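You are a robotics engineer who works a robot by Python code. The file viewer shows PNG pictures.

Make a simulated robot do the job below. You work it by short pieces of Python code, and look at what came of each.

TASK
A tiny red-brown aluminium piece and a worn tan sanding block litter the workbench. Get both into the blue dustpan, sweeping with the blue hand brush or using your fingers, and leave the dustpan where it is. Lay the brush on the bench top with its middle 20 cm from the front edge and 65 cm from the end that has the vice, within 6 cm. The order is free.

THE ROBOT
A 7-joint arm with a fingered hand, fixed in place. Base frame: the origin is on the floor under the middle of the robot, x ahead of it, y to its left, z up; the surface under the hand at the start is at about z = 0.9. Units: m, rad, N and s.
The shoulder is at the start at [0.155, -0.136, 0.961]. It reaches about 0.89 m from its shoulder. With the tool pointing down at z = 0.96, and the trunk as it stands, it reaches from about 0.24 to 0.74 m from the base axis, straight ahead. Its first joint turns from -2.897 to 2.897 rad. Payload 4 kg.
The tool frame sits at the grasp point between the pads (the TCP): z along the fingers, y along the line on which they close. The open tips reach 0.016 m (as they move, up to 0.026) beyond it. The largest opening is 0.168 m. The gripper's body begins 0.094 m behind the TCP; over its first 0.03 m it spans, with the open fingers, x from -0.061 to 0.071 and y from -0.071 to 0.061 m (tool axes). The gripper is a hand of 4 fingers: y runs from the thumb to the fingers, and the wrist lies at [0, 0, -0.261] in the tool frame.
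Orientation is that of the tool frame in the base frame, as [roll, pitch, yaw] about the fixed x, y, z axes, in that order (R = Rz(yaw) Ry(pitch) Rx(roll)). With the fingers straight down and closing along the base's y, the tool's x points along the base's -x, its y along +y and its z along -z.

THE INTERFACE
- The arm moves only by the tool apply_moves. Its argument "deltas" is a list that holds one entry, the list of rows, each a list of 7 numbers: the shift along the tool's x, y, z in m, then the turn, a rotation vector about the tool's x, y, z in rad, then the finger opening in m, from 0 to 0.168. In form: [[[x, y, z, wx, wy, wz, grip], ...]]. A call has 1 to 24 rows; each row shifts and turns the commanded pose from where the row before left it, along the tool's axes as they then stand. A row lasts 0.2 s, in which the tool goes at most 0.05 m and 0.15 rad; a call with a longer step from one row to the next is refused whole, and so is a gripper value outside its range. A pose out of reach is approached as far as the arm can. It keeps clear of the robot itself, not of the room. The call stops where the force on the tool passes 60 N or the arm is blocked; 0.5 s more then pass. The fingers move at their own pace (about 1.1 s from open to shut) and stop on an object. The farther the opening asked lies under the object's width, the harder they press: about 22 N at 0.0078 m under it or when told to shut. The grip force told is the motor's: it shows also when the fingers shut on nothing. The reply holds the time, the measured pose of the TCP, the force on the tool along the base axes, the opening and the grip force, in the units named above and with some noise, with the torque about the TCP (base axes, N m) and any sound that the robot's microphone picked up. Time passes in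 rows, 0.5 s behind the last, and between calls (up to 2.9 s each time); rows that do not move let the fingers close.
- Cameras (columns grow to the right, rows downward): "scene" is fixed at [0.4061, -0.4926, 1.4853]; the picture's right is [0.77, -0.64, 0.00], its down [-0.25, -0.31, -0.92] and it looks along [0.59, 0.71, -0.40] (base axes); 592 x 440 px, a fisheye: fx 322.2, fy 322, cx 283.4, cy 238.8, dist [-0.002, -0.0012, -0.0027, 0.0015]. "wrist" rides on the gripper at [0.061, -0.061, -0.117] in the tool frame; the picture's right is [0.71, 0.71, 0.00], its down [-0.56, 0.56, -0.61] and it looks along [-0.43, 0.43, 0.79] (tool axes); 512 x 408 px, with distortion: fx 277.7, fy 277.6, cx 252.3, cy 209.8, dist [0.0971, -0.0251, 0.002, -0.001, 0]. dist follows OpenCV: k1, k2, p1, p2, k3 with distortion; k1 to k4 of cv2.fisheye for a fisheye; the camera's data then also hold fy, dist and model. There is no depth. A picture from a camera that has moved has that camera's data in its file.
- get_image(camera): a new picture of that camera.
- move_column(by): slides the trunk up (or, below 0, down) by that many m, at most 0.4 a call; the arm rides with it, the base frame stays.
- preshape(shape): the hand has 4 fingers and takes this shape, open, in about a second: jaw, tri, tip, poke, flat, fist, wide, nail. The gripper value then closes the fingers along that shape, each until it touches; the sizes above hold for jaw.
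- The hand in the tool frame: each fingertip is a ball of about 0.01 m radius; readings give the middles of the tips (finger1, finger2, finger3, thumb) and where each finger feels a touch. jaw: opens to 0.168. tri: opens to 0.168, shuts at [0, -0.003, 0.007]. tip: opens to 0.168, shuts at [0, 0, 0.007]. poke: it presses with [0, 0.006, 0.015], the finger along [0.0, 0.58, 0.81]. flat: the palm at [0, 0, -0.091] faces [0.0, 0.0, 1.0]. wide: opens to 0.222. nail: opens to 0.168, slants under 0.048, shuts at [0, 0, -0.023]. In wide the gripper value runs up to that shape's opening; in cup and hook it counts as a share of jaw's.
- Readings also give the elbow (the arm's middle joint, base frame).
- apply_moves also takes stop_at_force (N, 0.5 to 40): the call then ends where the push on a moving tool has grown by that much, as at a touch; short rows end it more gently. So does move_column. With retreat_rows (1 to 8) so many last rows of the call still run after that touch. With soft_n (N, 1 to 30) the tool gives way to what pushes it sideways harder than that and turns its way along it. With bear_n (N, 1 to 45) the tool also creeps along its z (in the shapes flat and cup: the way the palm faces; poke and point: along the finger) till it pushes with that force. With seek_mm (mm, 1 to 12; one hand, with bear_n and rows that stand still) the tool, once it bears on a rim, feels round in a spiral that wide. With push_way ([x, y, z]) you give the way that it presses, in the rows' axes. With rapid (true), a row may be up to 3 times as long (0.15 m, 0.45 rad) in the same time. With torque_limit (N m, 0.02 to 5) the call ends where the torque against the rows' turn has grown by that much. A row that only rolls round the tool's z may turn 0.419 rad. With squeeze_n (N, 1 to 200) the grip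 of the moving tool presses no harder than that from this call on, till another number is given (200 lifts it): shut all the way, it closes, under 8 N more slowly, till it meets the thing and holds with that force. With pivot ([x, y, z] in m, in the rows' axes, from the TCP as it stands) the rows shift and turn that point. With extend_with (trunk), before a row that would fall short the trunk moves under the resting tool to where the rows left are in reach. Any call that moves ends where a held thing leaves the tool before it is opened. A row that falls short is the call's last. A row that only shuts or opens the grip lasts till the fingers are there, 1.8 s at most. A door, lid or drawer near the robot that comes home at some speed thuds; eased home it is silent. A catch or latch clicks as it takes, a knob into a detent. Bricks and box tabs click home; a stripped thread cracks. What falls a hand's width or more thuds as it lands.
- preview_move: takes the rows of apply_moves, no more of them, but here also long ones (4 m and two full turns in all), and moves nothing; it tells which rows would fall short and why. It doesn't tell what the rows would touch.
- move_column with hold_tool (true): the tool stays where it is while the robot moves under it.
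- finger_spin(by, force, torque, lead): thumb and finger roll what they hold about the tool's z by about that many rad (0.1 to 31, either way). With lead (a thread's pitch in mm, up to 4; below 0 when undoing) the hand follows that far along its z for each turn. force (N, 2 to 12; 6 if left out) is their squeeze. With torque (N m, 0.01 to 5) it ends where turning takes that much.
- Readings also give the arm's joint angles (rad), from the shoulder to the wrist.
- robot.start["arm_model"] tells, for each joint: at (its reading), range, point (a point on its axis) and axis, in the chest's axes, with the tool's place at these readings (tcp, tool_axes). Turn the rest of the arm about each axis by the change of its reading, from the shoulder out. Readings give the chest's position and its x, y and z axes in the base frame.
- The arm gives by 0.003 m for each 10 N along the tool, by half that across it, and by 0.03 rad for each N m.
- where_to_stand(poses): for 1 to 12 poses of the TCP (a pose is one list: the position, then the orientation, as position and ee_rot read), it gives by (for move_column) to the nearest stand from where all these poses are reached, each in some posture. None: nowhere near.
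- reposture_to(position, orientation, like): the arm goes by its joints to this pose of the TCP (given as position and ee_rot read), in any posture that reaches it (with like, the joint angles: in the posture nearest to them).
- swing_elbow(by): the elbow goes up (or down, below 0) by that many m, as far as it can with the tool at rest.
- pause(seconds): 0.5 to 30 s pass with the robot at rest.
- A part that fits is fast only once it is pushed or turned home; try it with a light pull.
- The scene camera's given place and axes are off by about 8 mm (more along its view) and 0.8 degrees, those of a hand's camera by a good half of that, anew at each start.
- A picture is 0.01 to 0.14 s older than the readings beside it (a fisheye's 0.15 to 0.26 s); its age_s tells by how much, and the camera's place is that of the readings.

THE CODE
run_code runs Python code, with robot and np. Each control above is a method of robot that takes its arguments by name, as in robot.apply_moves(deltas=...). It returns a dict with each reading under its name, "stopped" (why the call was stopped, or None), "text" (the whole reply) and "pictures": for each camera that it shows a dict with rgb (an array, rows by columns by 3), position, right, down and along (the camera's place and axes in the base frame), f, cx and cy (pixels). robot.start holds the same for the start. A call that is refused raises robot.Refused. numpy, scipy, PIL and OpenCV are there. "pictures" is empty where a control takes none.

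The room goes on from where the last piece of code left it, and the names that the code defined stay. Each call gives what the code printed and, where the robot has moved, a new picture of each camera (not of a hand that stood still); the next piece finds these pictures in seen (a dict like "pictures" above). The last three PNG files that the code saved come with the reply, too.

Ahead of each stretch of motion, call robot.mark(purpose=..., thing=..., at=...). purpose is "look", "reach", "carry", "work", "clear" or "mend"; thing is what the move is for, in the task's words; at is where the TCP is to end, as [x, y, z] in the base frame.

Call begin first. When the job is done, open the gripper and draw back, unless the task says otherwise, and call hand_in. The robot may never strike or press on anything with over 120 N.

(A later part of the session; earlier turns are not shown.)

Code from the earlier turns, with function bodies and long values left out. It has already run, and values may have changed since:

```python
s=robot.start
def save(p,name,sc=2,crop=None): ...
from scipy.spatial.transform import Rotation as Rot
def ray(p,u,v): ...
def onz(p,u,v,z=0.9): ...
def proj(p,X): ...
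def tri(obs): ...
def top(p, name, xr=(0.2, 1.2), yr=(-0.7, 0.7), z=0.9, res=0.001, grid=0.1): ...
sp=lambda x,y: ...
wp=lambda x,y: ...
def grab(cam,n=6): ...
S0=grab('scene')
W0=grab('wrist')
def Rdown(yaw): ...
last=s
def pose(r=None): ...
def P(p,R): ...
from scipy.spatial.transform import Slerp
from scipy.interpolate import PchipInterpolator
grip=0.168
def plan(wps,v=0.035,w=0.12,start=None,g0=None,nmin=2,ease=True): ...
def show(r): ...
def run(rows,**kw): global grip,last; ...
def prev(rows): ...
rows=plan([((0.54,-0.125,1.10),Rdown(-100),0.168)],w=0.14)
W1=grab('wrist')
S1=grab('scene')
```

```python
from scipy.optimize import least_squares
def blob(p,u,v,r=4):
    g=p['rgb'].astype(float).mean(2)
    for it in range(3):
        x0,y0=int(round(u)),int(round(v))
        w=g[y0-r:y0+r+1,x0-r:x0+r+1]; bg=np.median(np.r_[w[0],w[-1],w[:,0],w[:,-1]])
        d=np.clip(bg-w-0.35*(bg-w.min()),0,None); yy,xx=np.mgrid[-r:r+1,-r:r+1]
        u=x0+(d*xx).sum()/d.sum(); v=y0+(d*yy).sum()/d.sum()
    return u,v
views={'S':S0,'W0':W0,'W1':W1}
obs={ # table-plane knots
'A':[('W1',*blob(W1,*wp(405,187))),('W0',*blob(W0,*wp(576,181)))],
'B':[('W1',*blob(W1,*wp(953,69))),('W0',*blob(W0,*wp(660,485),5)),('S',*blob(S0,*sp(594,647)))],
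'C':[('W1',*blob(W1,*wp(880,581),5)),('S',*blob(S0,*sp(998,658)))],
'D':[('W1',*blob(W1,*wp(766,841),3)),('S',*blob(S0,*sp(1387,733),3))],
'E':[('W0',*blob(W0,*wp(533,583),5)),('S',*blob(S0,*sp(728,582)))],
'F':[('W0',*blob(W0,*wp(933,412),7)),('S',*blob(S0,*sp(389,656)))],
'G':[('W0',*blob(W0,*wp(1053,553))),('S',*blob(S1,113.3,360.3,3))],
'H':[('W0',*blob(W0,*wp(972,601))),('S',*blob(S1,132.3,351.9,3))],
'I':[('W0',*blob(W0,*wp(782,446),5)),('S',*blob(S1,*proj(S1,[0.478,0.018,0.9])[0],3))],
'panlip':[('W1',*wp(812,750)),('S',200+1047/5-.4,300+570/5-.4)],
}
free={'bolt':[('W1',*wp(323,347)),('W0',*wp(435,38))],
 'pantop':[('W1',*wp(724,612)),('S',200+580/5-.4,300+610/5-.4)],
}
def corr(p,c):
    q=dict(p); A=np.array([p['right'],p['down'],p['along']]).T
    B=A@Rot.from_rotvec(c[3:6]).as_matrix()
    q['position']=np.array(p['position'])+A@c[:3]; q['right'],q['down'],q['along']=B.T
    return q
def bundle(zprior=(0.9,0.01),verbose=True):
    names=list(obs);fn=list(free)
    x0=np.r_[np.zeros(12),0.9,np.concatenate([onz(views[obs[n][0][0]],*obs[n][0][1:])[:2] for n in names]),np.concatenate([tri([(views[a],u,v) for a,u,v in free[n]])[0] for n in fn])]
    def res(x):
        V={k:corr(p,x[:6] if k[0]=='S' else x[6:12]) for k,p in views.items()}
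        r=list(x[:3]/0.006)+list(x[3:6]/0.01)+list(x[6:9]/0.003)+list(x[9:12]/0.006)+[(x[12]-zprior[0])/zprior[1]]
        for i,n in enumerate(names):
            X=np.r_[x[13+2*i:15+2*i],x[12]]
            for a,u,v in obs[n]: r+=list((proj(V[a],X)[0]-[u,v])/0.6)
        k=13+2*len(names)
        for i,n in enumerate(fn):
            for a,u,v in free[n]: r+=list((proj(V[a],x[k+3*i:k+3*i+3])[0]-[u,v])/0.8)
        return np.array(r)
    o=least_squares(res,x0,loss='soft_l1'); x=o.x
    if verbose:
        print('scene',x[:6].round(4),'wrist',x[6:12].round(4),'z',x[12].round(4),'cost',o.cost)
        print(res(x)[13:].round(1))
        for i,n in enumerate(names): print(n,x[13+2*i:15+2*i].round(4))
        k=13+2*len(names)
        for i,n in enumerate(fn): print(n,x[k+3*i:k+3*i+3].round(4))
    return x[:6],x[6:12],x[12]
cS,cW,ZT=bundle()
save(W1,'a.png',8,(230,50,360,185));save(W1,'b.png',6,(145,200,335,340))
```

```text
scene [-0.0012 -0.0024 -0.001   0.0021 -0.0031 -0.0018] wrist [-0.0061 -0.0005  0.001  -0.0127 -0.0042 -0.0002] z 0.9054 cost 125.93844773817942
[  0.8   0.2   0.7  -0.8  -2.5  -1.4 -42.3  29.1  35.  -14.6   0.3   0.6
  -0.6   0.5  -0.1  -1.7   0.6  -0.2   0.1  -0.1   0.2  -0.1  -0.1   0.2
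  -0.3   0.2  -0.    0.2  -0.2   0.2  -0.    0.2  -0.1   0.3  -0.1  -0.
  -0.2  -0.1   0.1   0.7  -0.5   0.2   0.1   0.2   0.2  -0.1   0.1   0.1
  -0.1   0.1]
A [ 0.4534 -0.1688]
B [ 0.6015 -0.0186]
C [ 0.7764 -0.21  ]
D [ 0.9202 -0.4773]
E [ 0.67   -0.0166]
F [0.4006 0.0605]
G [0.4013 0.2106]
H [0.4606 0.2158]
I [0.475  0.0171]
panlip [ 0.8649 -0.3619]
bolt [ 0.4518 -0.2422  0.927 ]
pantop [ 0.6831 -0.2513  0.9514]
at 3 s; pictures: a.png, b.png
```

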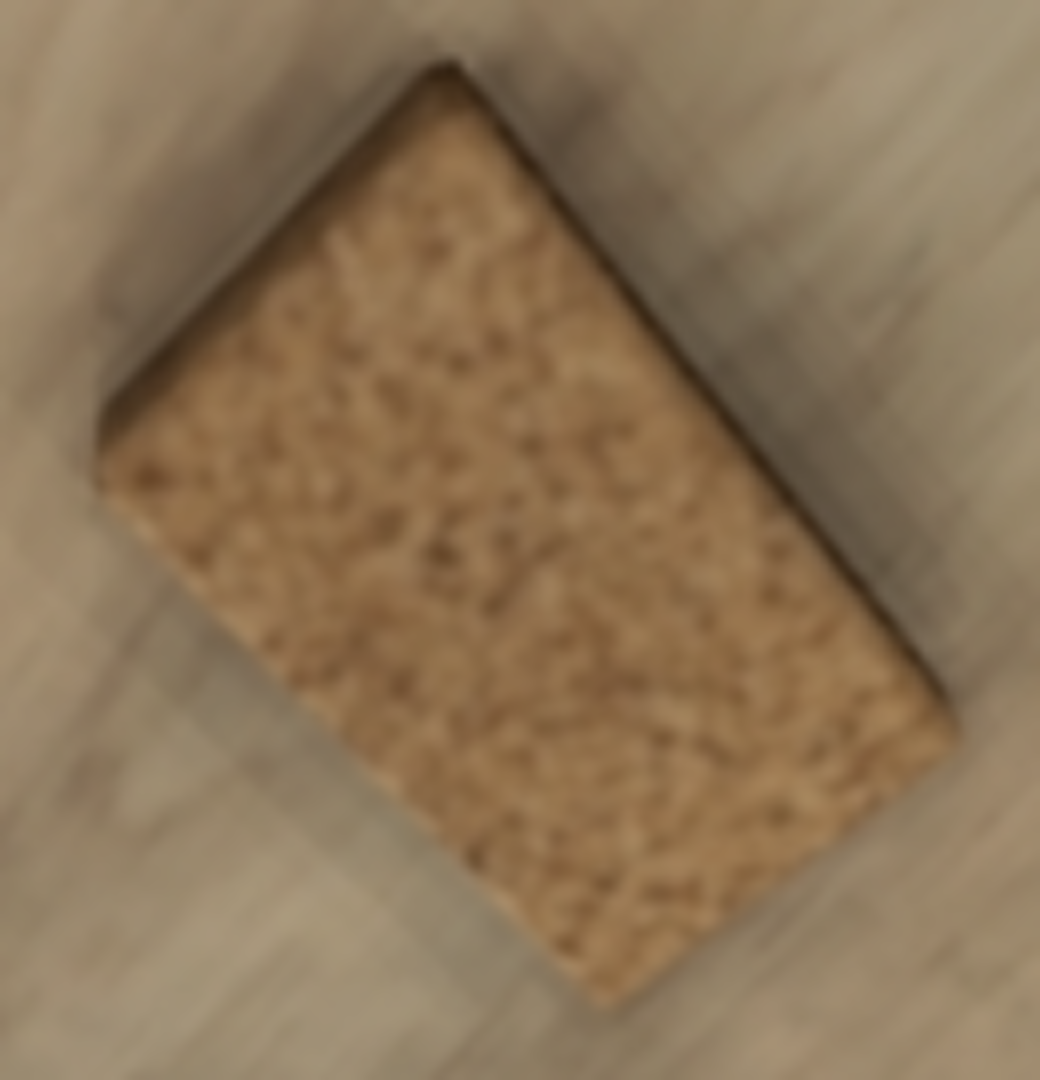

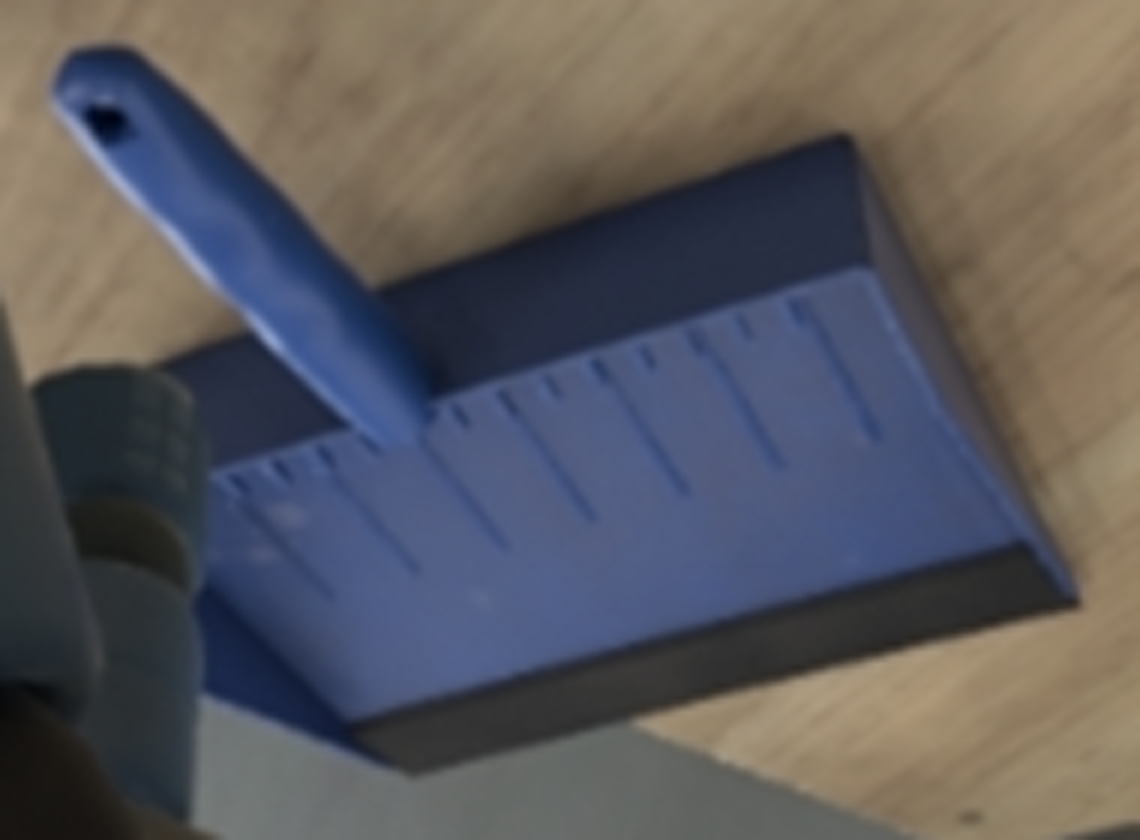

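```python
obs['B']=[('W0',*blob(W0,*wp(660,485),5)),('S',*blob(S0,*sp(594,647)))]
obs['B2']=[('W1',*blob(W1,*wp(953,69))),('W0',*blob(W0,*wp(593,534),3))]
def cp(x0,y0,sc): return lambda x,y:((x+.5)/sc-.5+x0,(y+.5)/sc-.5+y0)
a1=cp(230,50,8); a0=cp(135,125,9); b1=cp(145,200,6); c0=cp(200,300,5)
free['spot']=[('W1',*a1(440,552)),('W0',*a0(522,421))]
free['spot2']=[('W1',*a1(150,477)),('W0',*a0(603,207))]
free['spot3']=[('W1',*a1(568,943)),('W0',*a0(141,487))]
cS,cW,ZT=bundle()
W1c=corr(W1,cW);W0c=corr(W0,cW);S0c=corr(S0,cS)
for z in (0.928,):
    c=np.array([onz(W1c,*a1(*q),z) for q in [(445,78),(965,735),(608,1015),(88,470)]]);print(c.round(4),c.mean(0),np.linalg.norm(c-np.roll(c,1,0),axis=1))
    d=(c[1]-c[0])+(c[2]-c[3]);print(np.degrees(np.arctan2(d[1],d[0])))
    c=np.array([onz(W0c,*a0(*q),z) for q in [(865,450),(348,762),(70,505),(615,125)]]);print(c.round(4),c.mean(0),np.linalg.norm(c-np.roll(c,1,0),axis=1))
for nm,q,z in [('back-left bottom',(848,135),ZT),('back bottom',(160,363),ZT),('lip L',(1080,602),ZT),('lip R',(412,775),ZT),('lipin L',(1025,543),ZT+.003),('lipin R',(348,728),ZT+.003),('top L',(868,268),0.951),('top',(215,475),0.951),('edge',(640,722),ZT),('edge',(920,838),ZT),('handle root',(408,440),0.958)]:
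    print(nm,onz(W1c,*b1(*q),z).round(4))
```

```text
scene [-0.0003 -0.0029 -0.0018 -0.0017 -0.0052 -0.0023] wrist [-0.0051  0.0009  0.0018 -0.0027 -0.0028  0.001 ] z 0.8991 cost 3.2637903934818544
[ 0.1 -0.2 -0.2 -0.2 -0.1  0.  -0.1  0.  -0.  -0.2  0.2 -0.  -0.  -0.5
  0.3 -0.1  0.2  0.   0.3  0.2 -0.1  0.  -0.3  0.  -0.   0.  -0.   0.
  0.   0.1  0.1  0.2 -0.1 -0.1 -0.1 -0.2  0.1  0.9 -0.5  0.1 -0.1  0.2
  0.5  0.3 -0.1 -0.4 -0.4  0.1 -0.2 -0.2  0.2 -0.4  0.1  0.2  0.3 -0.1
 -0.  -0.  -0.   0.   0.   0.   0.1 -0. ]
A [ 0.4527 -0.1687]
B [ 0.5463 -0.0127]
C [ 0.7795 -0.2094]
D [ 0.9235 -0.4783]
E [ 0.67   -0.0151]
F [0.3983 0.0636]
G [0.3989 0.2146]
H [0.4587 0.2194]
I [0.4736 0.0195]
panlip [ 0.8678 -0.3621]
B2 [ 0.6059 -0.0155]
bolt [ 0.4512 -0.2433  0.9202]
pantop [ 0.6846 -0.251   0.9469]
spot [ 0.5771 -0.1246  0.9268]
spot2 [ 0.5403 -0.1382  0.9269]
spot3 [ 0.6291 -0.159   0.9263]
[[ 0.543  -0.0823  0.928 ]
 [ 0.6514 -0.1036  0.928 ]
 [ 0.6413 -0.1643  0.928 ]
 [ 0.5331 -0.1417  0.928 ]] [ 0.59220462 -0.12297428  0.928     ] [0.06026414 0.11046583 0.0615863  0.11048719]
-11.457023791937619
[[ 0.5431 -0.0843  0.928 ]
 [ 0.651  -0.1051  0.928 ]
 [ 0.6386 -0.1651  0.928 ]
 [ 0.5286 -0.145   0.928 ]] [ 0.59032552 -0.12486684  0.928     ] [0.06236052 0.10980753 0.06126435 0.11178465]
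back-left bottom [ 0.6853 -0.2518  0.8991]
back bottom [ 0.5802 -0.4268  0.8991]
lip L [ 0.8672 -0.3614  0.8991]
lip R [ 0.7452 -0.5723  0.8991]
lipin L [ 0.8298 -0.3464  0.9021]
lipin R [ 0.7101 -0.5541  0.9021]
top L [ 0.6817 -0.2479  0.951 ]
top [ 0.5941 -0.3962  0.951 ]
edge [ 0.7928 -0.4991  0.8991]
edge [ 0.9193 -0.5013  0.8991]
handle root [ 0.6232 -0.35    0.958 ]
at 3 s; pictures: none, as the robot has not moved
```

```python
AM=s['arm_model']
def fk(q,cz=1.04):
    pts=[np.array(p) for p in AM['point']]; ax=[np.array(a)/np.linalg.norm(a) for a in AM['axis']]
    tcp=np.array(AM['tcp']); R=Rot.from_matrix(np.array(AM['tool_axes']).T)
    for i in range(7):
        r=Rot.from_rotvec(ax[i]*(q[i]-AM['at'][i]))
        for j in range(i+1,7): pts[j]=pts[i]+r.apply(pts[j]-pts[i]); ax[j]=r.apply(ax[j])
        tcp=pts[i]+r.apply(tcp-pts[i]); R=r*R
    o=np.array([0,0,cz]); return tcp+o,R,[p+o for p in pts]
print(fk(last['joint angles'])[0],last['position'])
def ik(p,R,cz,q0=None):
    q0=np.array(q0 if q0 is not None else last['joint angles']); rg=np.array(AM['range'])
    def res(q):
        t,Q,_=fk(q,cz); return np.r_[(t-p)*100,(Q*R.inv()).as_rotvec()*20,(q-q0)*0.01]
    o=least_squares(res,np.clip(q0,rg[:,0]+1e-3,rg[:,1]-1e-3),bounds=(rg[:,0],rg[:,1])); return o.x,np.linalg.norm(fk(o.x,cz)[0]-p)
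def Rt(yaw,tilt,az):  # fingers lean by tilt (deg) toward azimuth az
    a=np.radians(az); return Rot.from_rotvec(np.radians(tilt)*np.array([np.sin(a),-np.cos(a),0]))*Rdown(yaw)
PO=np.array([0.685,-0.252]);PA=-30.5
pu=np.array([np.cos(np.radians(PA)),np.sin(np.radians(PA))]);pv=np.array([pu[1],-pu[0]])
pan=lambda u,v,z:np.r_[PO+u*pu+v*pv,z]
for z in (0.93,1.0):
  for t in (8,10,12,15):
    q,e=ik(pan(0.085,0.075,z),Rt(-165.5,t,PA),1.10); print(z,t,q.round(2),round(e,4),fk(q,1.10)[2][3].round(3))
BL=np.array([0.592,-0.1235]);BA=-11.3
Rb=Rt(BA-135,6,BA); zt=Rb.apply([0,0,1]); print(zt)
gb=np.r_[BL,0.917]-0.007*zt
rows=plan([(gb-0.075*zt,Rb,0.125)],v=0.03,w=0.13)
prev(rows);run(rows)
W2=grab('wrist');S2=grab('scene');save(W2,'w2.png',2.5)
```

```text
[ 0.54090989 -0.12424177  1.09917965] [0.5421, -0.1234, 1.1005]
0.93 8 [0.49 0.   1.27 0.26 0.04 1.46 0.78] 0.0012 [ 0.436 -0.202  1.143]
0.93 10 [ 0.59 -0.12  1.14  0.53  0.05  1.3   0.81] 0.0 [ 0.425 -0.205  1.178]
0.93 12 [ 0.63 -0.19  1.05  0.69  0.05  1.19  0.82] 0.0 [ 0.415 -0.204  1.199]
0.93 15 [ 0.68 -0.25  0.96  0.86  0.05  1.05  0.84] 0.0 [ 0.404 -0.203  1.22 ]
1.0 8 [0.49 0.01 1.15 0.26 0.   1.54 0.82] 0.0069 [ 0.429 -0.2    1.174]
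1.0 10 [0.48 0.02 1.15 0.26 0.01 1.53 0.81] 0.0035 [ 0.43  -0.199  1.174]
1.0 12 [0.46 0.04 1.13 0.3  0.08 1.5  0.74] 0.0003 [ 0.431 -0.194  1.179]
1.0 15 [ 0.64 -0.2   0.94  0.66  0.08  1.28  0.8 ] 0.0 [ 0.405 -0.198  1.225]
[ 0.10250214 -0.02048195 -0.9945219 ]
8 rows: every row is in reach
fingertips at the last pose, as now bent (base frame): [[0.66, -0.071, 0.998], [0.634, -0.2, 0.998], [0.506, -0.175, 0.984], [0.531, -0.046, 0.984]]
time_s: 5.5
position: [0.582, -0.1218, 0.9964]
ee_rot: [3.063, -0.074, 0.594]
contact_force: [0.1, 0.1, -1.2]
ft_torque: [-0.01, -0.02, 0.01]
width: 0.1247
finger_force: 0.0
shape: jaw
fingertips: [[0.067, -0.0005, 0.0073], [0.0, 0.067, 0.0073], [-0.067, 0.0002, 0.0068], [-0.0007, -0.0723, 0.0074]]
joint angles: [1.433, -1.634, 0.742, 0.787, 0.658, 1.499, 0.518]
elbow: [0.281, -0.1247, 1.2113]
joints allow a turn about the tool's z of: [3.142, -3.84]
trunk travel left (down, up): [-0.525, 0.065]
chest position: [-0.0004, 0.0, 1.0394]
chest axes: [[1.0, 0.0, 0.0], [0.0, 1.0, 0.0], [0.0, 0.0, 1.0]]
at 5 s; pictures: scene, wrist, w2.png
```

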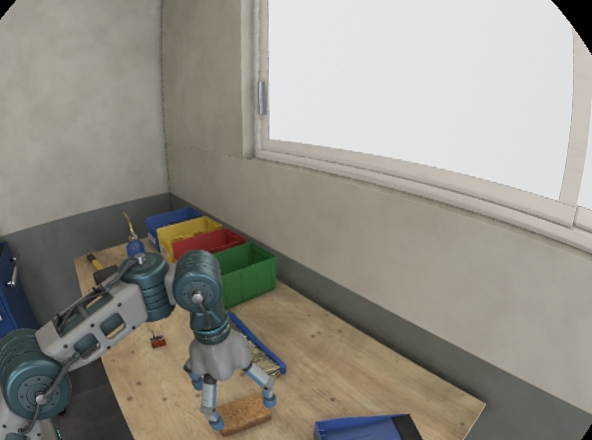

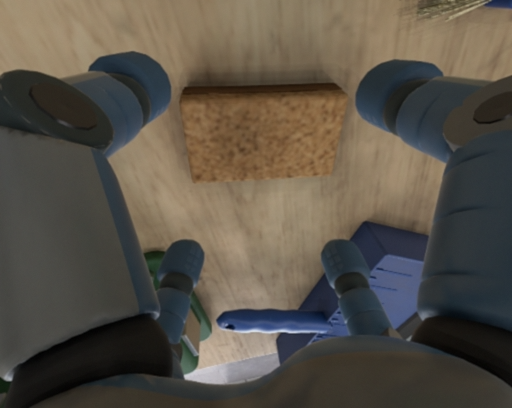

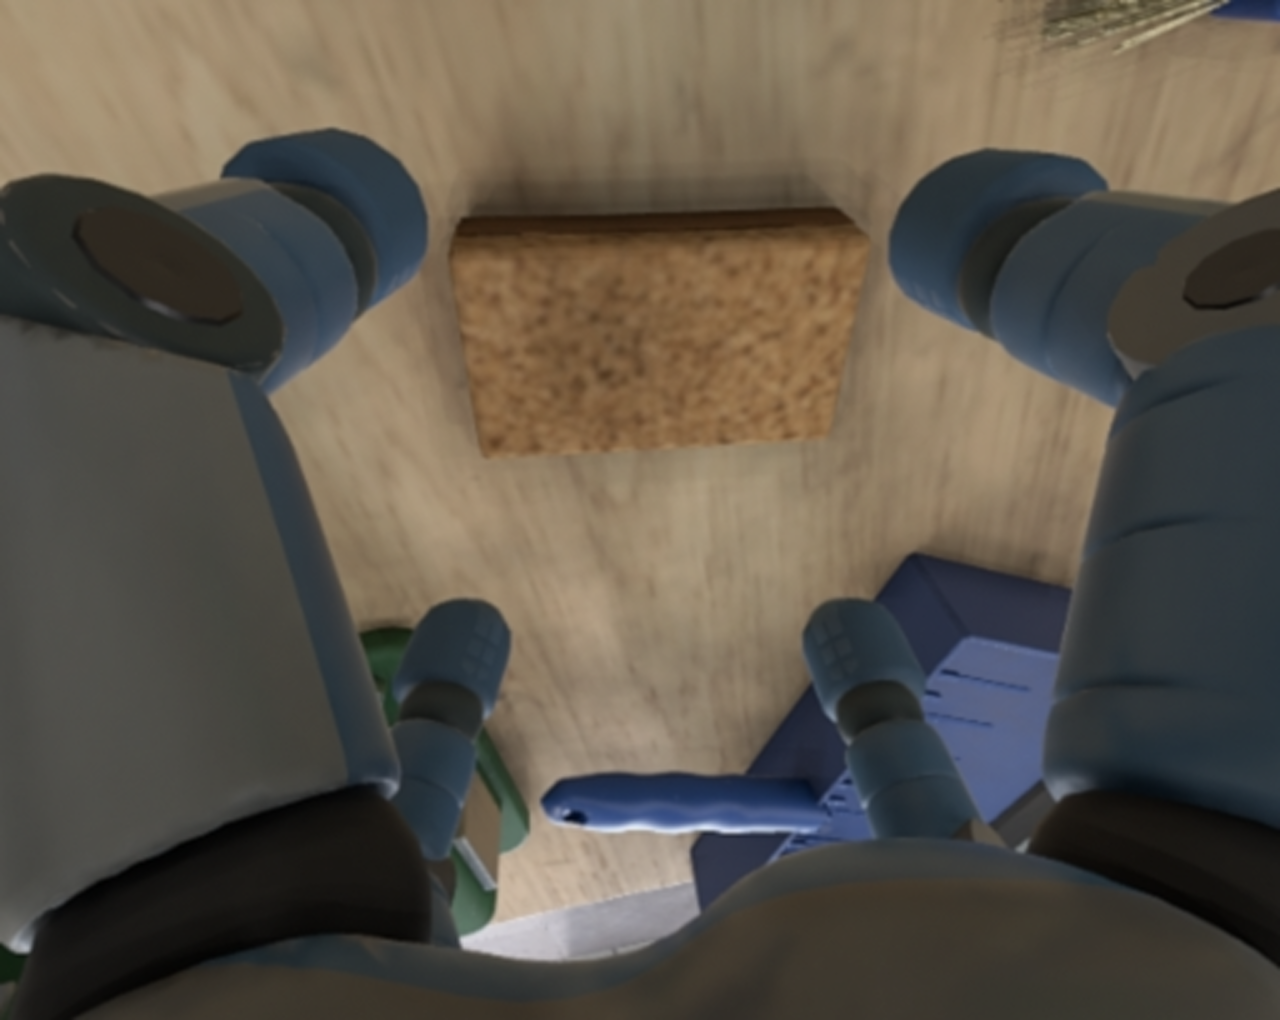

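```python
views['W2']=W2
free['spot'].append(('W2',*wp(607,372)))
free['pantop'].append(('W2',*wp(972,638)))
obs['panBL']=[('W1',*b1(848,135)),('W2',*wp(916,554))]
free['hole']=[('W1',*b1(106,122)),('W2',*wp(571,815))]
cS,cW,ZT=bundle()
W2c=corr(W2,cW);W1c=corr(W1,cW);S0c=corr(S0,cS)
c=np.array([onz(W2c,*wp(*q),0.926) for q in [(452,240),(869,230),(833,438),(484,459)]]);print(c.round(4),c.mean(0),np.linalg.norm(c-np.roll(c,1,0),axis=1))
d=(c[1]-c[0])+(c[2]-c[3]);print(np.degrees(np.arctan2(d[1],d[0])))
print('bottom',onz(W2c,*wp(460,217),ZT),onz(W2c,*wp(840,208),ZT))
print('pan BR',onz(W2c,*wp(694,845),ZT),'vice',onz(W2c,*wp(525,835),ZT+0.01),onz(W2c,*wp(495,888),0.95),onz(W2c,*wp(480,930),0.95))
save(S2,'a.png',14,(130,315,190,365));save(W2,'b.png',6,(130,230,260,400))
```

```text
scene [-0.0008 -0.0027 -0.0006 -0.0018 -0.0056 -0.0032] wrist [-0.0045  0.0003  0.0021 -0.0042 -0.0041 -0.0007] z 0.8998 cost 5.278820113805641
[-0.  -0.2 -0.2  0.  -0.1  0.  -0.1  0.   0.  -0.1  0.1  0.   0.  -0.6
  0.3 -0.   0.2 -0.   0.3  0.1 -0.1  0.1 -0.3  0.1  0.   0.  -0.   0.1
  0.1  0.1  0.1  0.2 -0.1 -0.1 -0.1 -0.2  0.1  0.9 -0.6  0.2 -0.   0.2
  0.5  0.2 -0.1  0.3 -0.1 -0.3 -0.2 -0.5 -0.5  0.1 -0.2  0.3  0.3 -0.7
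 -0.3 -0.2 -0.1  0.1  0.4 -0.1  0.1  0.  -0.  -0.  -0.   0.   0.1  0.1
  0.1 -0.1 -0.3 -1.7  0.8  0.4]
A [ 0.4529 -0.1686]
B [ 0.546 -0.013]
C [ 0.7787 -0.2089]
D [ 0.9229 -0.4773]
E [ 0.6696 -0.0152]
F [0.3984 0.0627]
G [0.3989 0.2132]
H [0.4585 0.2181]
I [0.4735 0.0189]
panlip [ 0.8671 -0.3613]
B2 [ 0.6055 -0.0158]
panBL [ 0.6851 -0.2517]
bolt [ 0.4514 -0.2432  0.9205]
pantop [ 0.6843 -0.2505  0.9481]
spot [ 0.5767 -0.1244  0.9275]
spot2 [ 0.5403 -0.1381  0.9272]
spot3 [ 0.6289 -0.1588  0.9268]
hole [ 0.523  -0.294   0.9608]
[[ 0.5466 -0.0815  0.926 ]
 [ 0.652  -0.1031  0.926 ]
 [ 0.6425 -0.1655  0.926 ]
 [ 0.5332 -0.1446  0.926 ]] [ 0.59355102 -0.12366874  0.926     ] [0.06454692 0.10765177 0.06310787 0.11128864]
-11.218409943070172
bottom [ 0.54591117 -0.08285172  0.89981389] [ 0.6531388  -0.10455334  0.89981389]
pan BR [ 0.56056972 -0.45683389  0.89981389] vice [ 0.47465888 -0.38962029  0.90981389] [ 0.47059765 -0.35755312  0.95      ] [ 0.4516176  -0.39405674  0.95      ]
at 5 s; pictures: a.png, b.png
```

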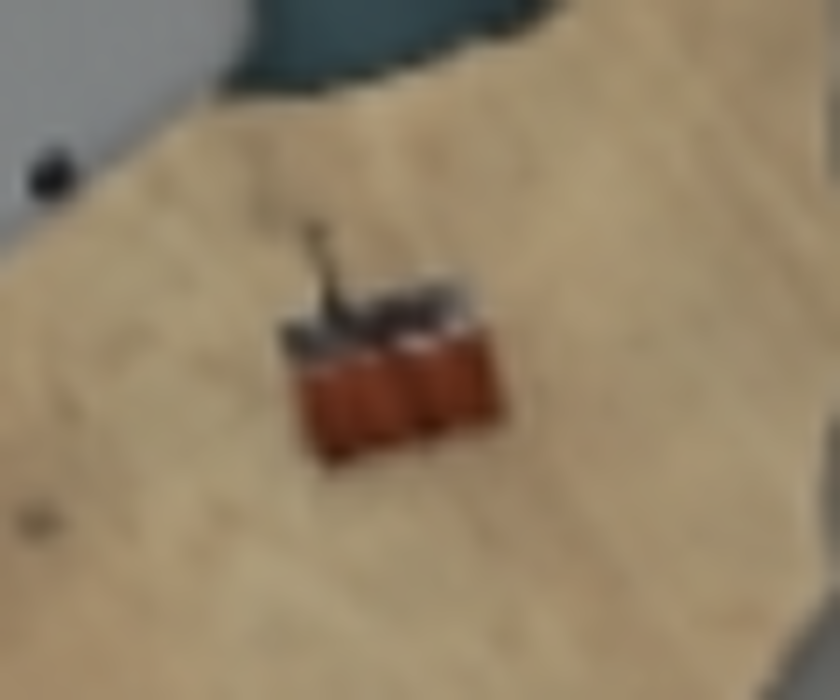

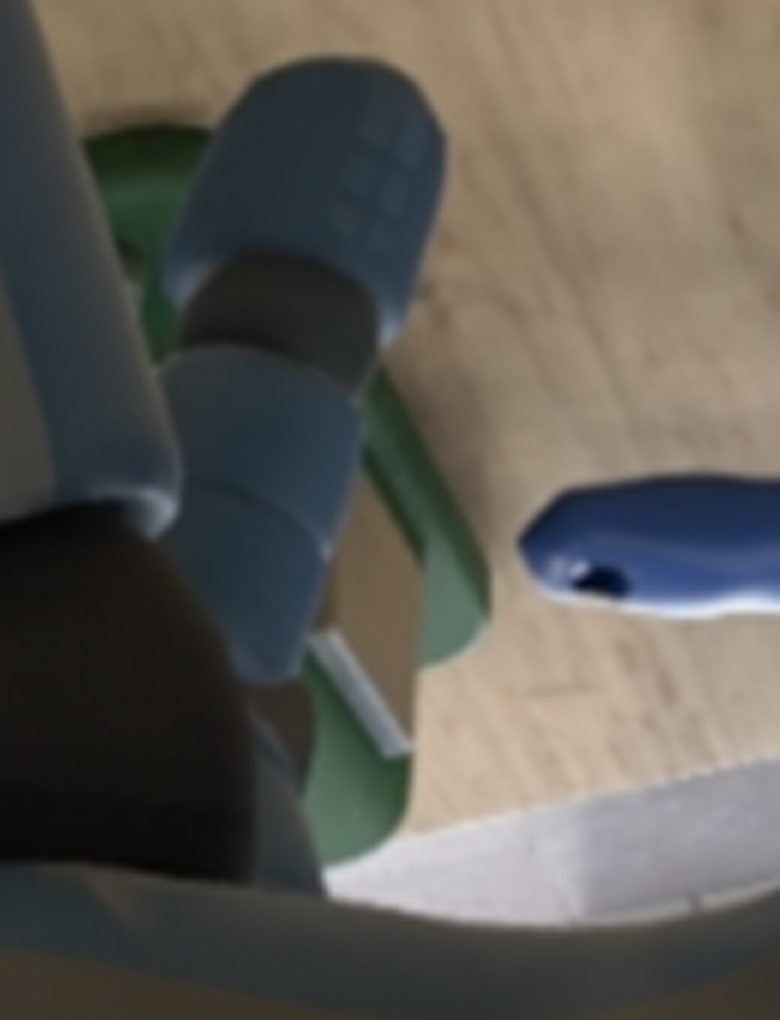

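```python
BL=np.array([0.593,-0.1237])
gb=np.r_[BL,0.918]-0.007*zt
rows=plan([(gb,Rb,0.125)],v=0.02)
r=run(rows)
def tips(r=None):
    r=r or last; p,R=pose(r); return (p+R.apply(np.array(r['fingertips']))).round(4)
print(tips())
if r['stopped'] is None and np.linalg.norm(r['contact_force'])<4:
    r=run([[0,0,0,0,0,0,0.06]],squeeze_n=10); print(tips())
```

```text
time_s: 6.8
position: [0.5919, -0.1245, 0.9264]
ee_rot: [3.074, -0.072, 0.596]
contact_force: [0.5, -0.3, 0.4]
ft_torque: [0.0, -0.04, 0.0]
width: 0.1248
finger_force: 0.0
shape: jaw
fingertips: [[0.0722, -0.0009, 0.0068], [0.0001, 0.0714, 0.007], [-0.0722, 0.0001, 0.0075], [-0.0007, -0.0723, 0.0074]]
joint angles: [1.585, -1.772, 1.031, 0.487, 0.717, 1.518, 0.447]
elbow: [0.2955, -0.1218, 1.1369]
joints allow a turn about the tool's z of: [3.142, -4.014]
trunk travel left (down, up): [-0.525, 0.065]
chest position: [0.001, -0.0005, 1.0317]
chest axes: [[1.0, 0.0, -0.0001], [0.0, 1.0, 0.0], [0.0001, 0.0, 1.0]]
[[ 0.6517 -0.0834  0.9248]
 [ 0.6324 -0.1837  0.9243]
 [ 0.5331 -0.1651  0.9137]
 [ 0.5518 -0.0651  0.9141]]
time_s: 8.2
position: [0.5919, -0.1248, 0.9269]
ee_rot: [3.072, -0.074, 0.596]
contact_force: [-0.3, -0.7, -1.1]
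mean force: [-0.26, -0.17, -0.07]
ft_torque: [0.01, -0.01, 0.02]
width: 0.0784
finger_force: 10.2
shape: jaw
fingertips: [[0.0362, 0.0004, 0.0046], [0.0001, 0.0349, 0.0041], [-0.0557, 0.0005, 0.0072], [0.0, -0.0518, 0.0058]]
touch: [-, -, [-0.0515, -0.0041, 0.0066], [-0.0045, -0.047, 0.0059]]
joint angles: [1.587, -1.773, 1.031, 0.485, 0.717, 1.517, 0.447]
elbow: [0.2955, -0.1218, 1.1369]
joints allow a turn about the tool's z of: [3.142, -4.014]
trunk travel left (down, up): [-0.516, 0.074]
chest position: [0.0009, -0.0005, 1.0317]
chest axes: [[1.0, 0.0, 0.0], [0.0, 1.0, 0.0], [0.0, 0.0, 1.0]]
[[ 0.6225 -0.1049  0.925 ]
 [ 0.6118 -0.1537  0.9252]
 [ 0.5469 -0.1565  0.9157]
 [ 0.5637 -0.082   0.9175]]
at 8 s; pictures: scene, wrist
```

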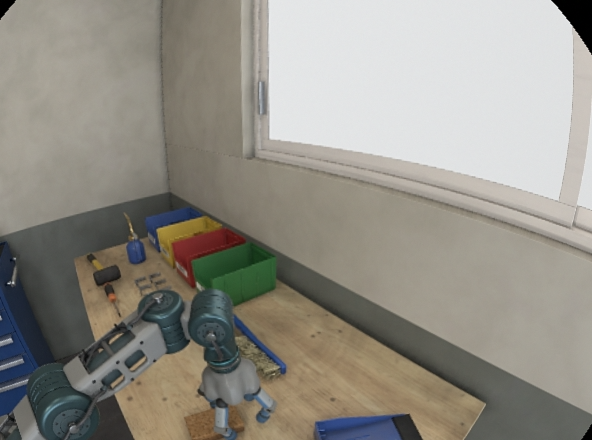

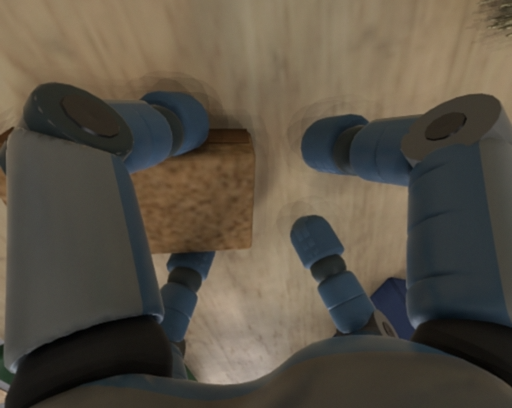

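```python
W3=grab('wrist');S3=grab('scene');save(W3,'w3.png',2.5);save(S3,'a.png',8,(160,360,300,440))
top(corr(W3,cW),'tw.png',xr=(0.42,0.72),yr=(-0.27,0.03),z=0.927,res=0.0004,grid=0.02)
```

```text
at 8 s; pictures: w3.png, a.png, tw.png
```

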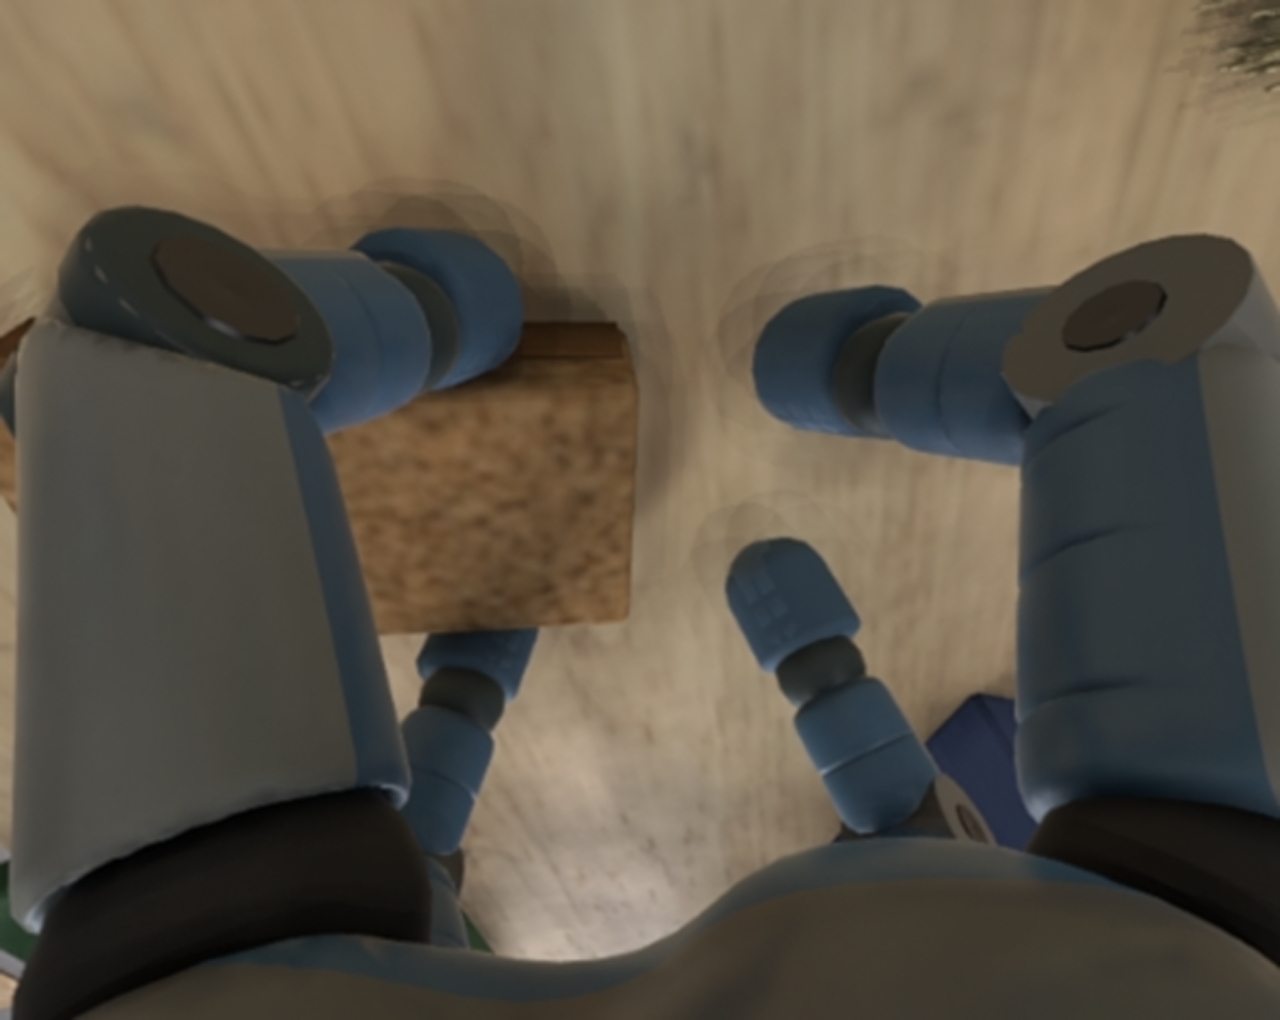

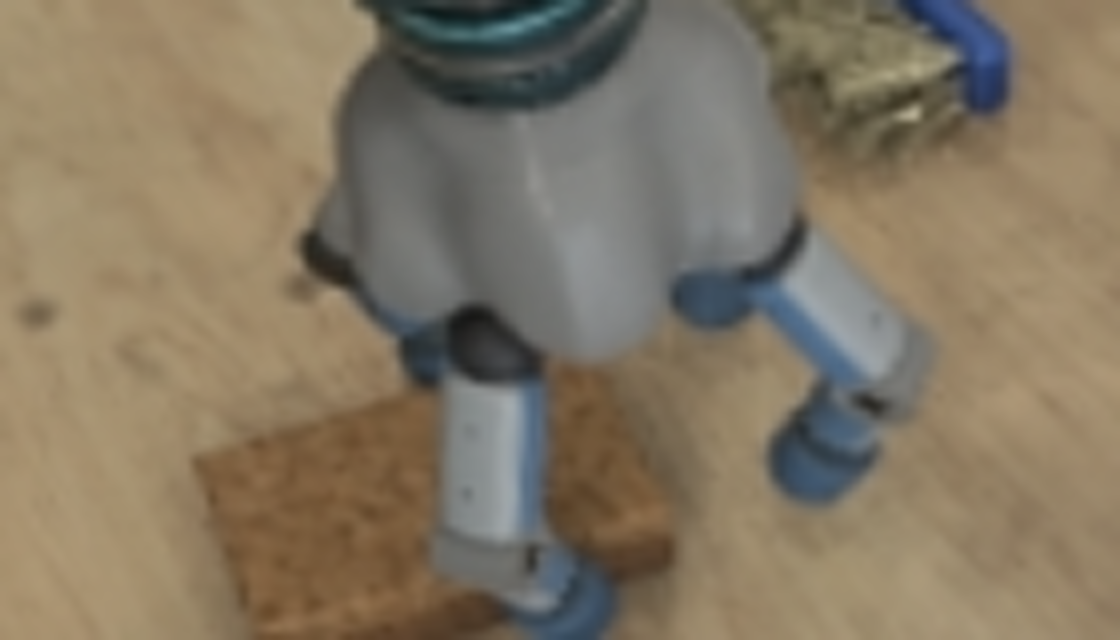

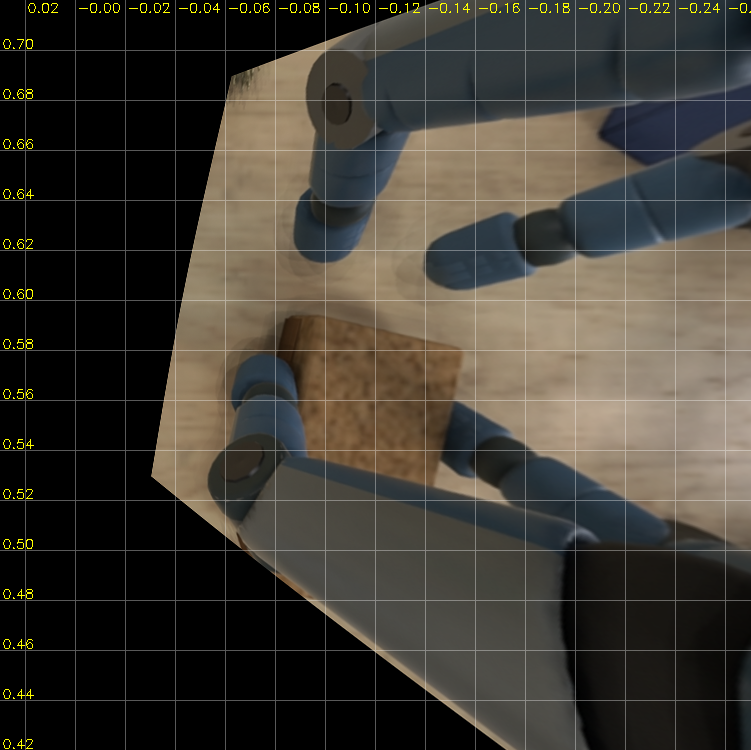

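```python
robot.mark(purpose='carry',thing='sanding block',at=[float(x) for x in pan(0.085,0.13,0.935)])
p0,R0=pose()
r=run(plan([(p0+[0,0,0.02],R0,0.06)],v=0.008)); print(tips())
W4=grab('wrist');S4=grab('scene');save(W4,'w4.png',2.5);save(S4,'a.png',8,(160,360,300,440))
```

```text
time_s: 9.5
position: [0.5928, -0.1243, 0.946]
ee_rot: [3.072, -0.074, 0.596]
contact_force: [0.2, -0.3, 0.0]
ft_torque: [-0.01, -0.04, 0.02]
width: 0.0778
finger_force: 10.0
shape: jaw
fingertips: [[0.0345, 0.0005, 0.003], [-0.0003, 0.0332, 0.0027], [-0.0562, 0.0001, 0.0052], [0.0, -0.0518, 0.0058]]
touch: [-, -, [-0.0518, -0.0039, 0.0065], [-0.0048, -0.0469, 0.006]]
joint angles: [1.532, -1.723, 0.951, 0.565, 0.716, 1.517, 0.45]
elbow: [0.2975, -0.1233, 1.1559]
joints allow a turn about the tool's z of: [3.142, -4.014]
trunk travel left (down, up): [-0.516, 0.074]
chest position: [0.0009, -0.0005, 1.0317]
chest axes: [[1.0, 0.0, 0.0], [0.0, 1.0, 0.0], [0.0, 0.0, 1.0]]
[[ 0.6219 -0.1054  0.9456]
 [ 0.6113 -0.152   0.9456]
 [ 0.547  -0.1559  0.9367]
 [ 0.5646 -0.0815  0.9366]]
at 10 s; pictures: scene, wrist, w4.png, a.png
```

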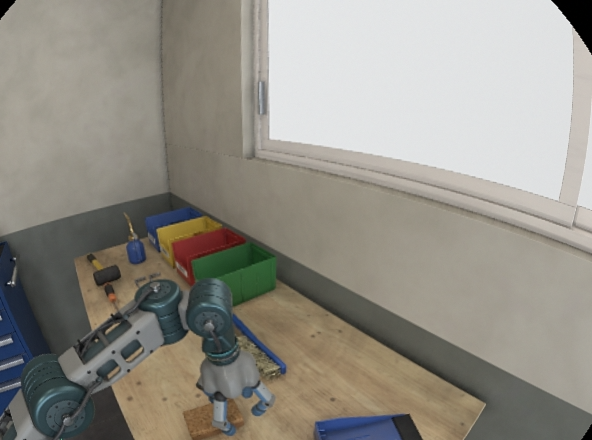

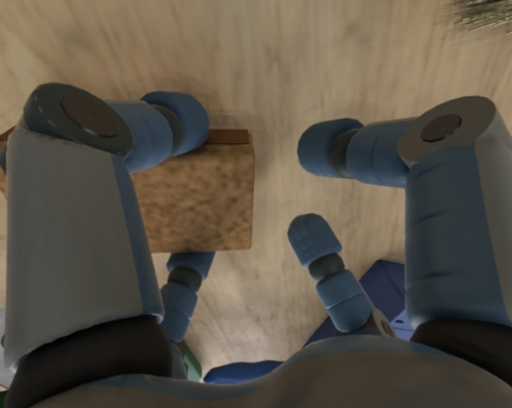

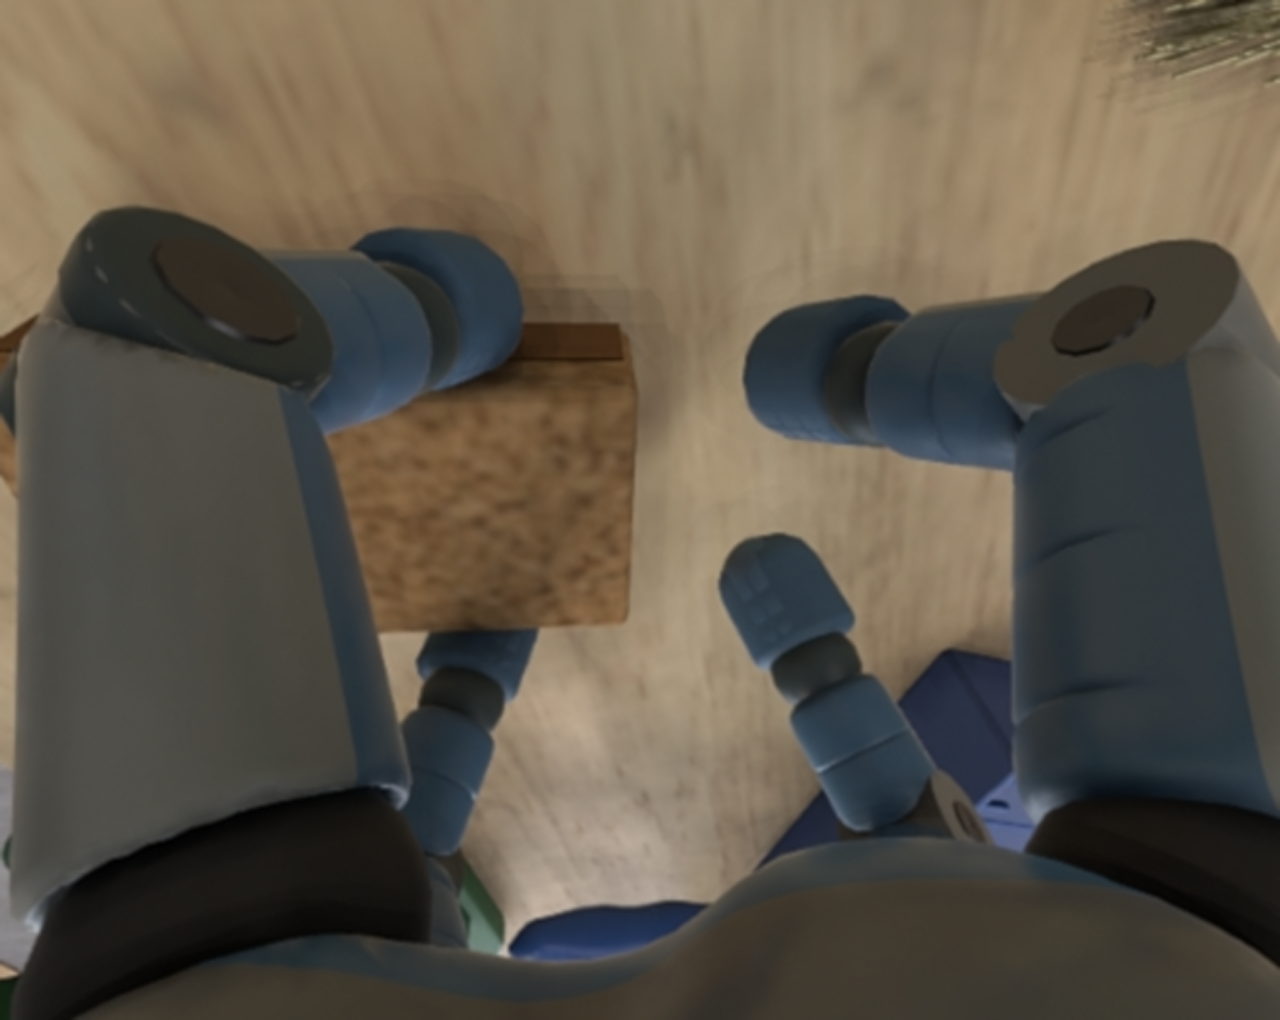

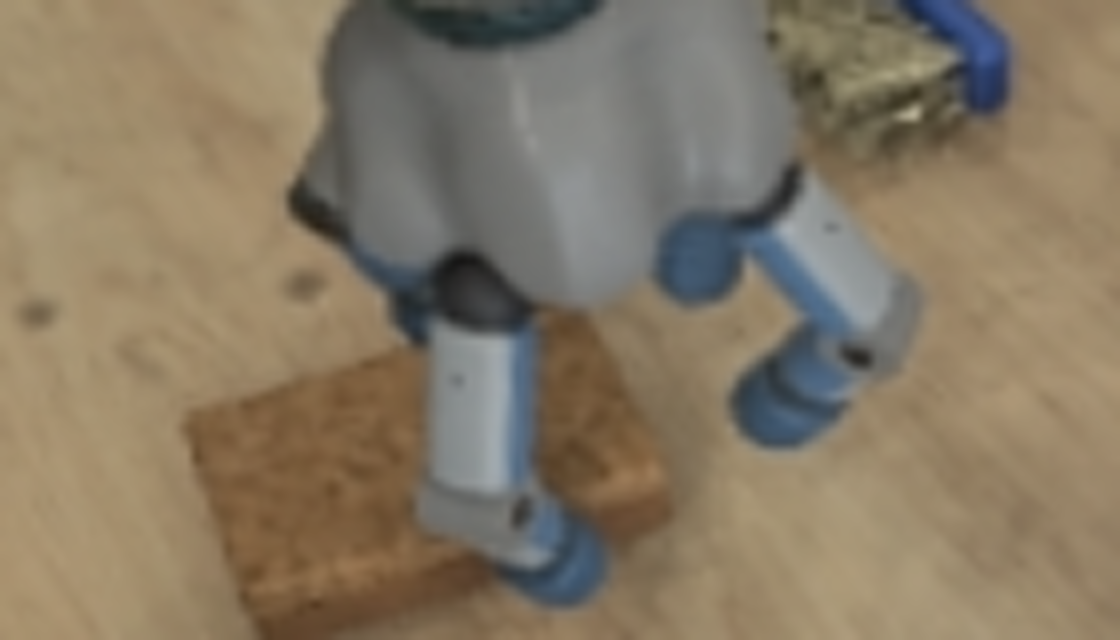

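```python
# finger knuckle places in the tool frame
def tool_ray(p,r,u,v):
    o,d=ray(corr(p,cW),u,v); P_,R_=pose(r); return R_.inv().apply(o-P_),R_.inv().apply(d)
for nm,q,ax_,val in [('thumb .052',(228,288),0,0.008),('f1 .034',(1104,320),1,-0.008),('thumb .072',(158,265),0,0.008),('thumb .094',(185,273),0,0.008)]:
    o,d=tool_ray(W4,last,*wp(*q)); print(nm,(o+d*(val-o[ax_])/d[ax_]).round(4))
W4c=corr(W4,cW);S4c=corr(S4,cS)
zt_=0.9465
A_=onz(W4c,*wp(634,380),zt_);B_=onz(W4c,*wp(628,622),zt_);q=cp(160,360,8);C_=onz(S4c,*q(188,412),zt_);D_=onz(S4c,*q(668,478),zt_)
print(A_,B_,C_,D_)
bc=(B_+C_)/2-[0,0,0.014]; d=A_-C_; bang=np.degrees(np.arctan2(d[1],d[0])); print(bc,bang,np.linalg.norm(d))
p0,R0=pose(); b_in=R0.inv().apply(bc-p0); Rb_in=R0.inv()*Rot.from_euler('z',BA,degrees=True)
r=robot.move_column(by=0.072); last=r; show(r)
def block_pose(u,v,roll,clear):
    Rblk=Rt(0,roll,PA)*Rdown(0).inv()*Rot.from_euler('z',PA+90,degrees=True)
    low=min(Rblk.apply([[a*.055,b*.031,-.014] for a in(-1,1) for b in(-1,1)])[:,2])
    c=pan(u,v,0.902+clear-low); R=Rblk*Rb_in.inv(); return c-R.apply(b_in),R
for roll,cl in [(17,0.085),(19,0.085),(15,0.085)]:
    pa,Ra=block_pose(0.097,0.168,roll,cl); pb,Rb2=block_pose(0.095,0.168,12.5,0.0)
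    print(pa,pb)
    rows=plan([(pa,Ra,0.06),(pb,Rb2,0.06)],v=0.035); prev(rows)
```

```text
thumb .052 [ 0.008  -0.075  -0.0422]
f1 .034 [ 0.0705 -0.008  -0.043 ]
thumb .072 [ 0.008  -0.0798 -0.0461]
thumb .094 [ 0.008  -0.0781 -0.0446]
[ 0.59302593 -0.09560305  0.9465    ] [ 0.57980919 -0.15638668  0.9465    ] [ 0.4888223  -0.07293421  0.9465    ] [ 0.57857811 -0.15805057  0.9465    ]
[ 0.53431574 -0.11466044  0.9325    ] -12.273110245760543 0.10664086357591732
time_s: 11.0
position: [0.5925, -0.1245, 1.0183]
ee_rot: [3.072, -0.074, 0.596]
contact_force: [0.1, 0.2, -1.1]
ft_torque: [-0.02, -0.04, -0.03]
width: 0.0778
finger_force: 10.1
shape: jaw
fingertips: [[0.0345, 0.0005, 0.003], [-0.0003, 0.0332, 0.0027], [-0.0562, 0.0001, 0.0052], [0.0, -0.0518, 0.0058]]
touch: [-, -, [-0.0514, -0.0045, 0.0064], [-0.0047, -0.0461, 0.0059]]
joint angles: [1.538, -1.726, 0.953, 0.564, 0.709, 1.518, 0.456]
elbow: [0.2984, -0.1231, 1.2289]
trunk travel left (down, up): [-0.588, 0.002]
chest position: [0.0005, -0.0002, 1.1041]
chest axes: [[1.0, 0.0, 0.0], [0.0, 1.0, -0.0001], [0.0, 0.0001, 1.0]]
[ 0.70832317 -0.39196515  1.02177509] [ 0.70744858 -0.39144997  0.93512336]
15 rows: every row is in reach
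fingertips at the last pose, as now bent (base frame): [[0.698, -0.359, 0.93], [0.738, -0.383, 0.94], [0.721, -0.446, 0.934], [0.659, -0.405, 0.919]]
[ 0.70795569 -0.39174868  1.02244093] [ 0.70744858 -0.39144997  0.93512336]
15 rows: every row is in reach
fingertips at the last pose, as now bent (base frame): [[0.698, -0.359, 0.93], [0.739, -0.383, 0.94], [0.722, -0.446, 0.935], [0.66, -0.405, 0.919]]
[ 0.70869682 -0.39218524  1.02106688] [ 0.70744858 -0.39144997  0.93512336]
14 rows: would fall short: row 9, 10, 11, 12, 13, 14 (row 9: joint 4 at its end (1 is at the shoulder); short by 0.013 m and 0.105 rad; another posture of the arm reaches the last pose; with extend_with the robot looks for a place from which the rows are in reach)
fingertips at the last pose, as now bent (base frame): [[0.698, -0.359, 0.93], [0.739, -0.382, 0.94], [0.722, -0.445, 0.934], [0.66, -0.405, 0.919]]
at 11 s; pictures: scene, wrist
```

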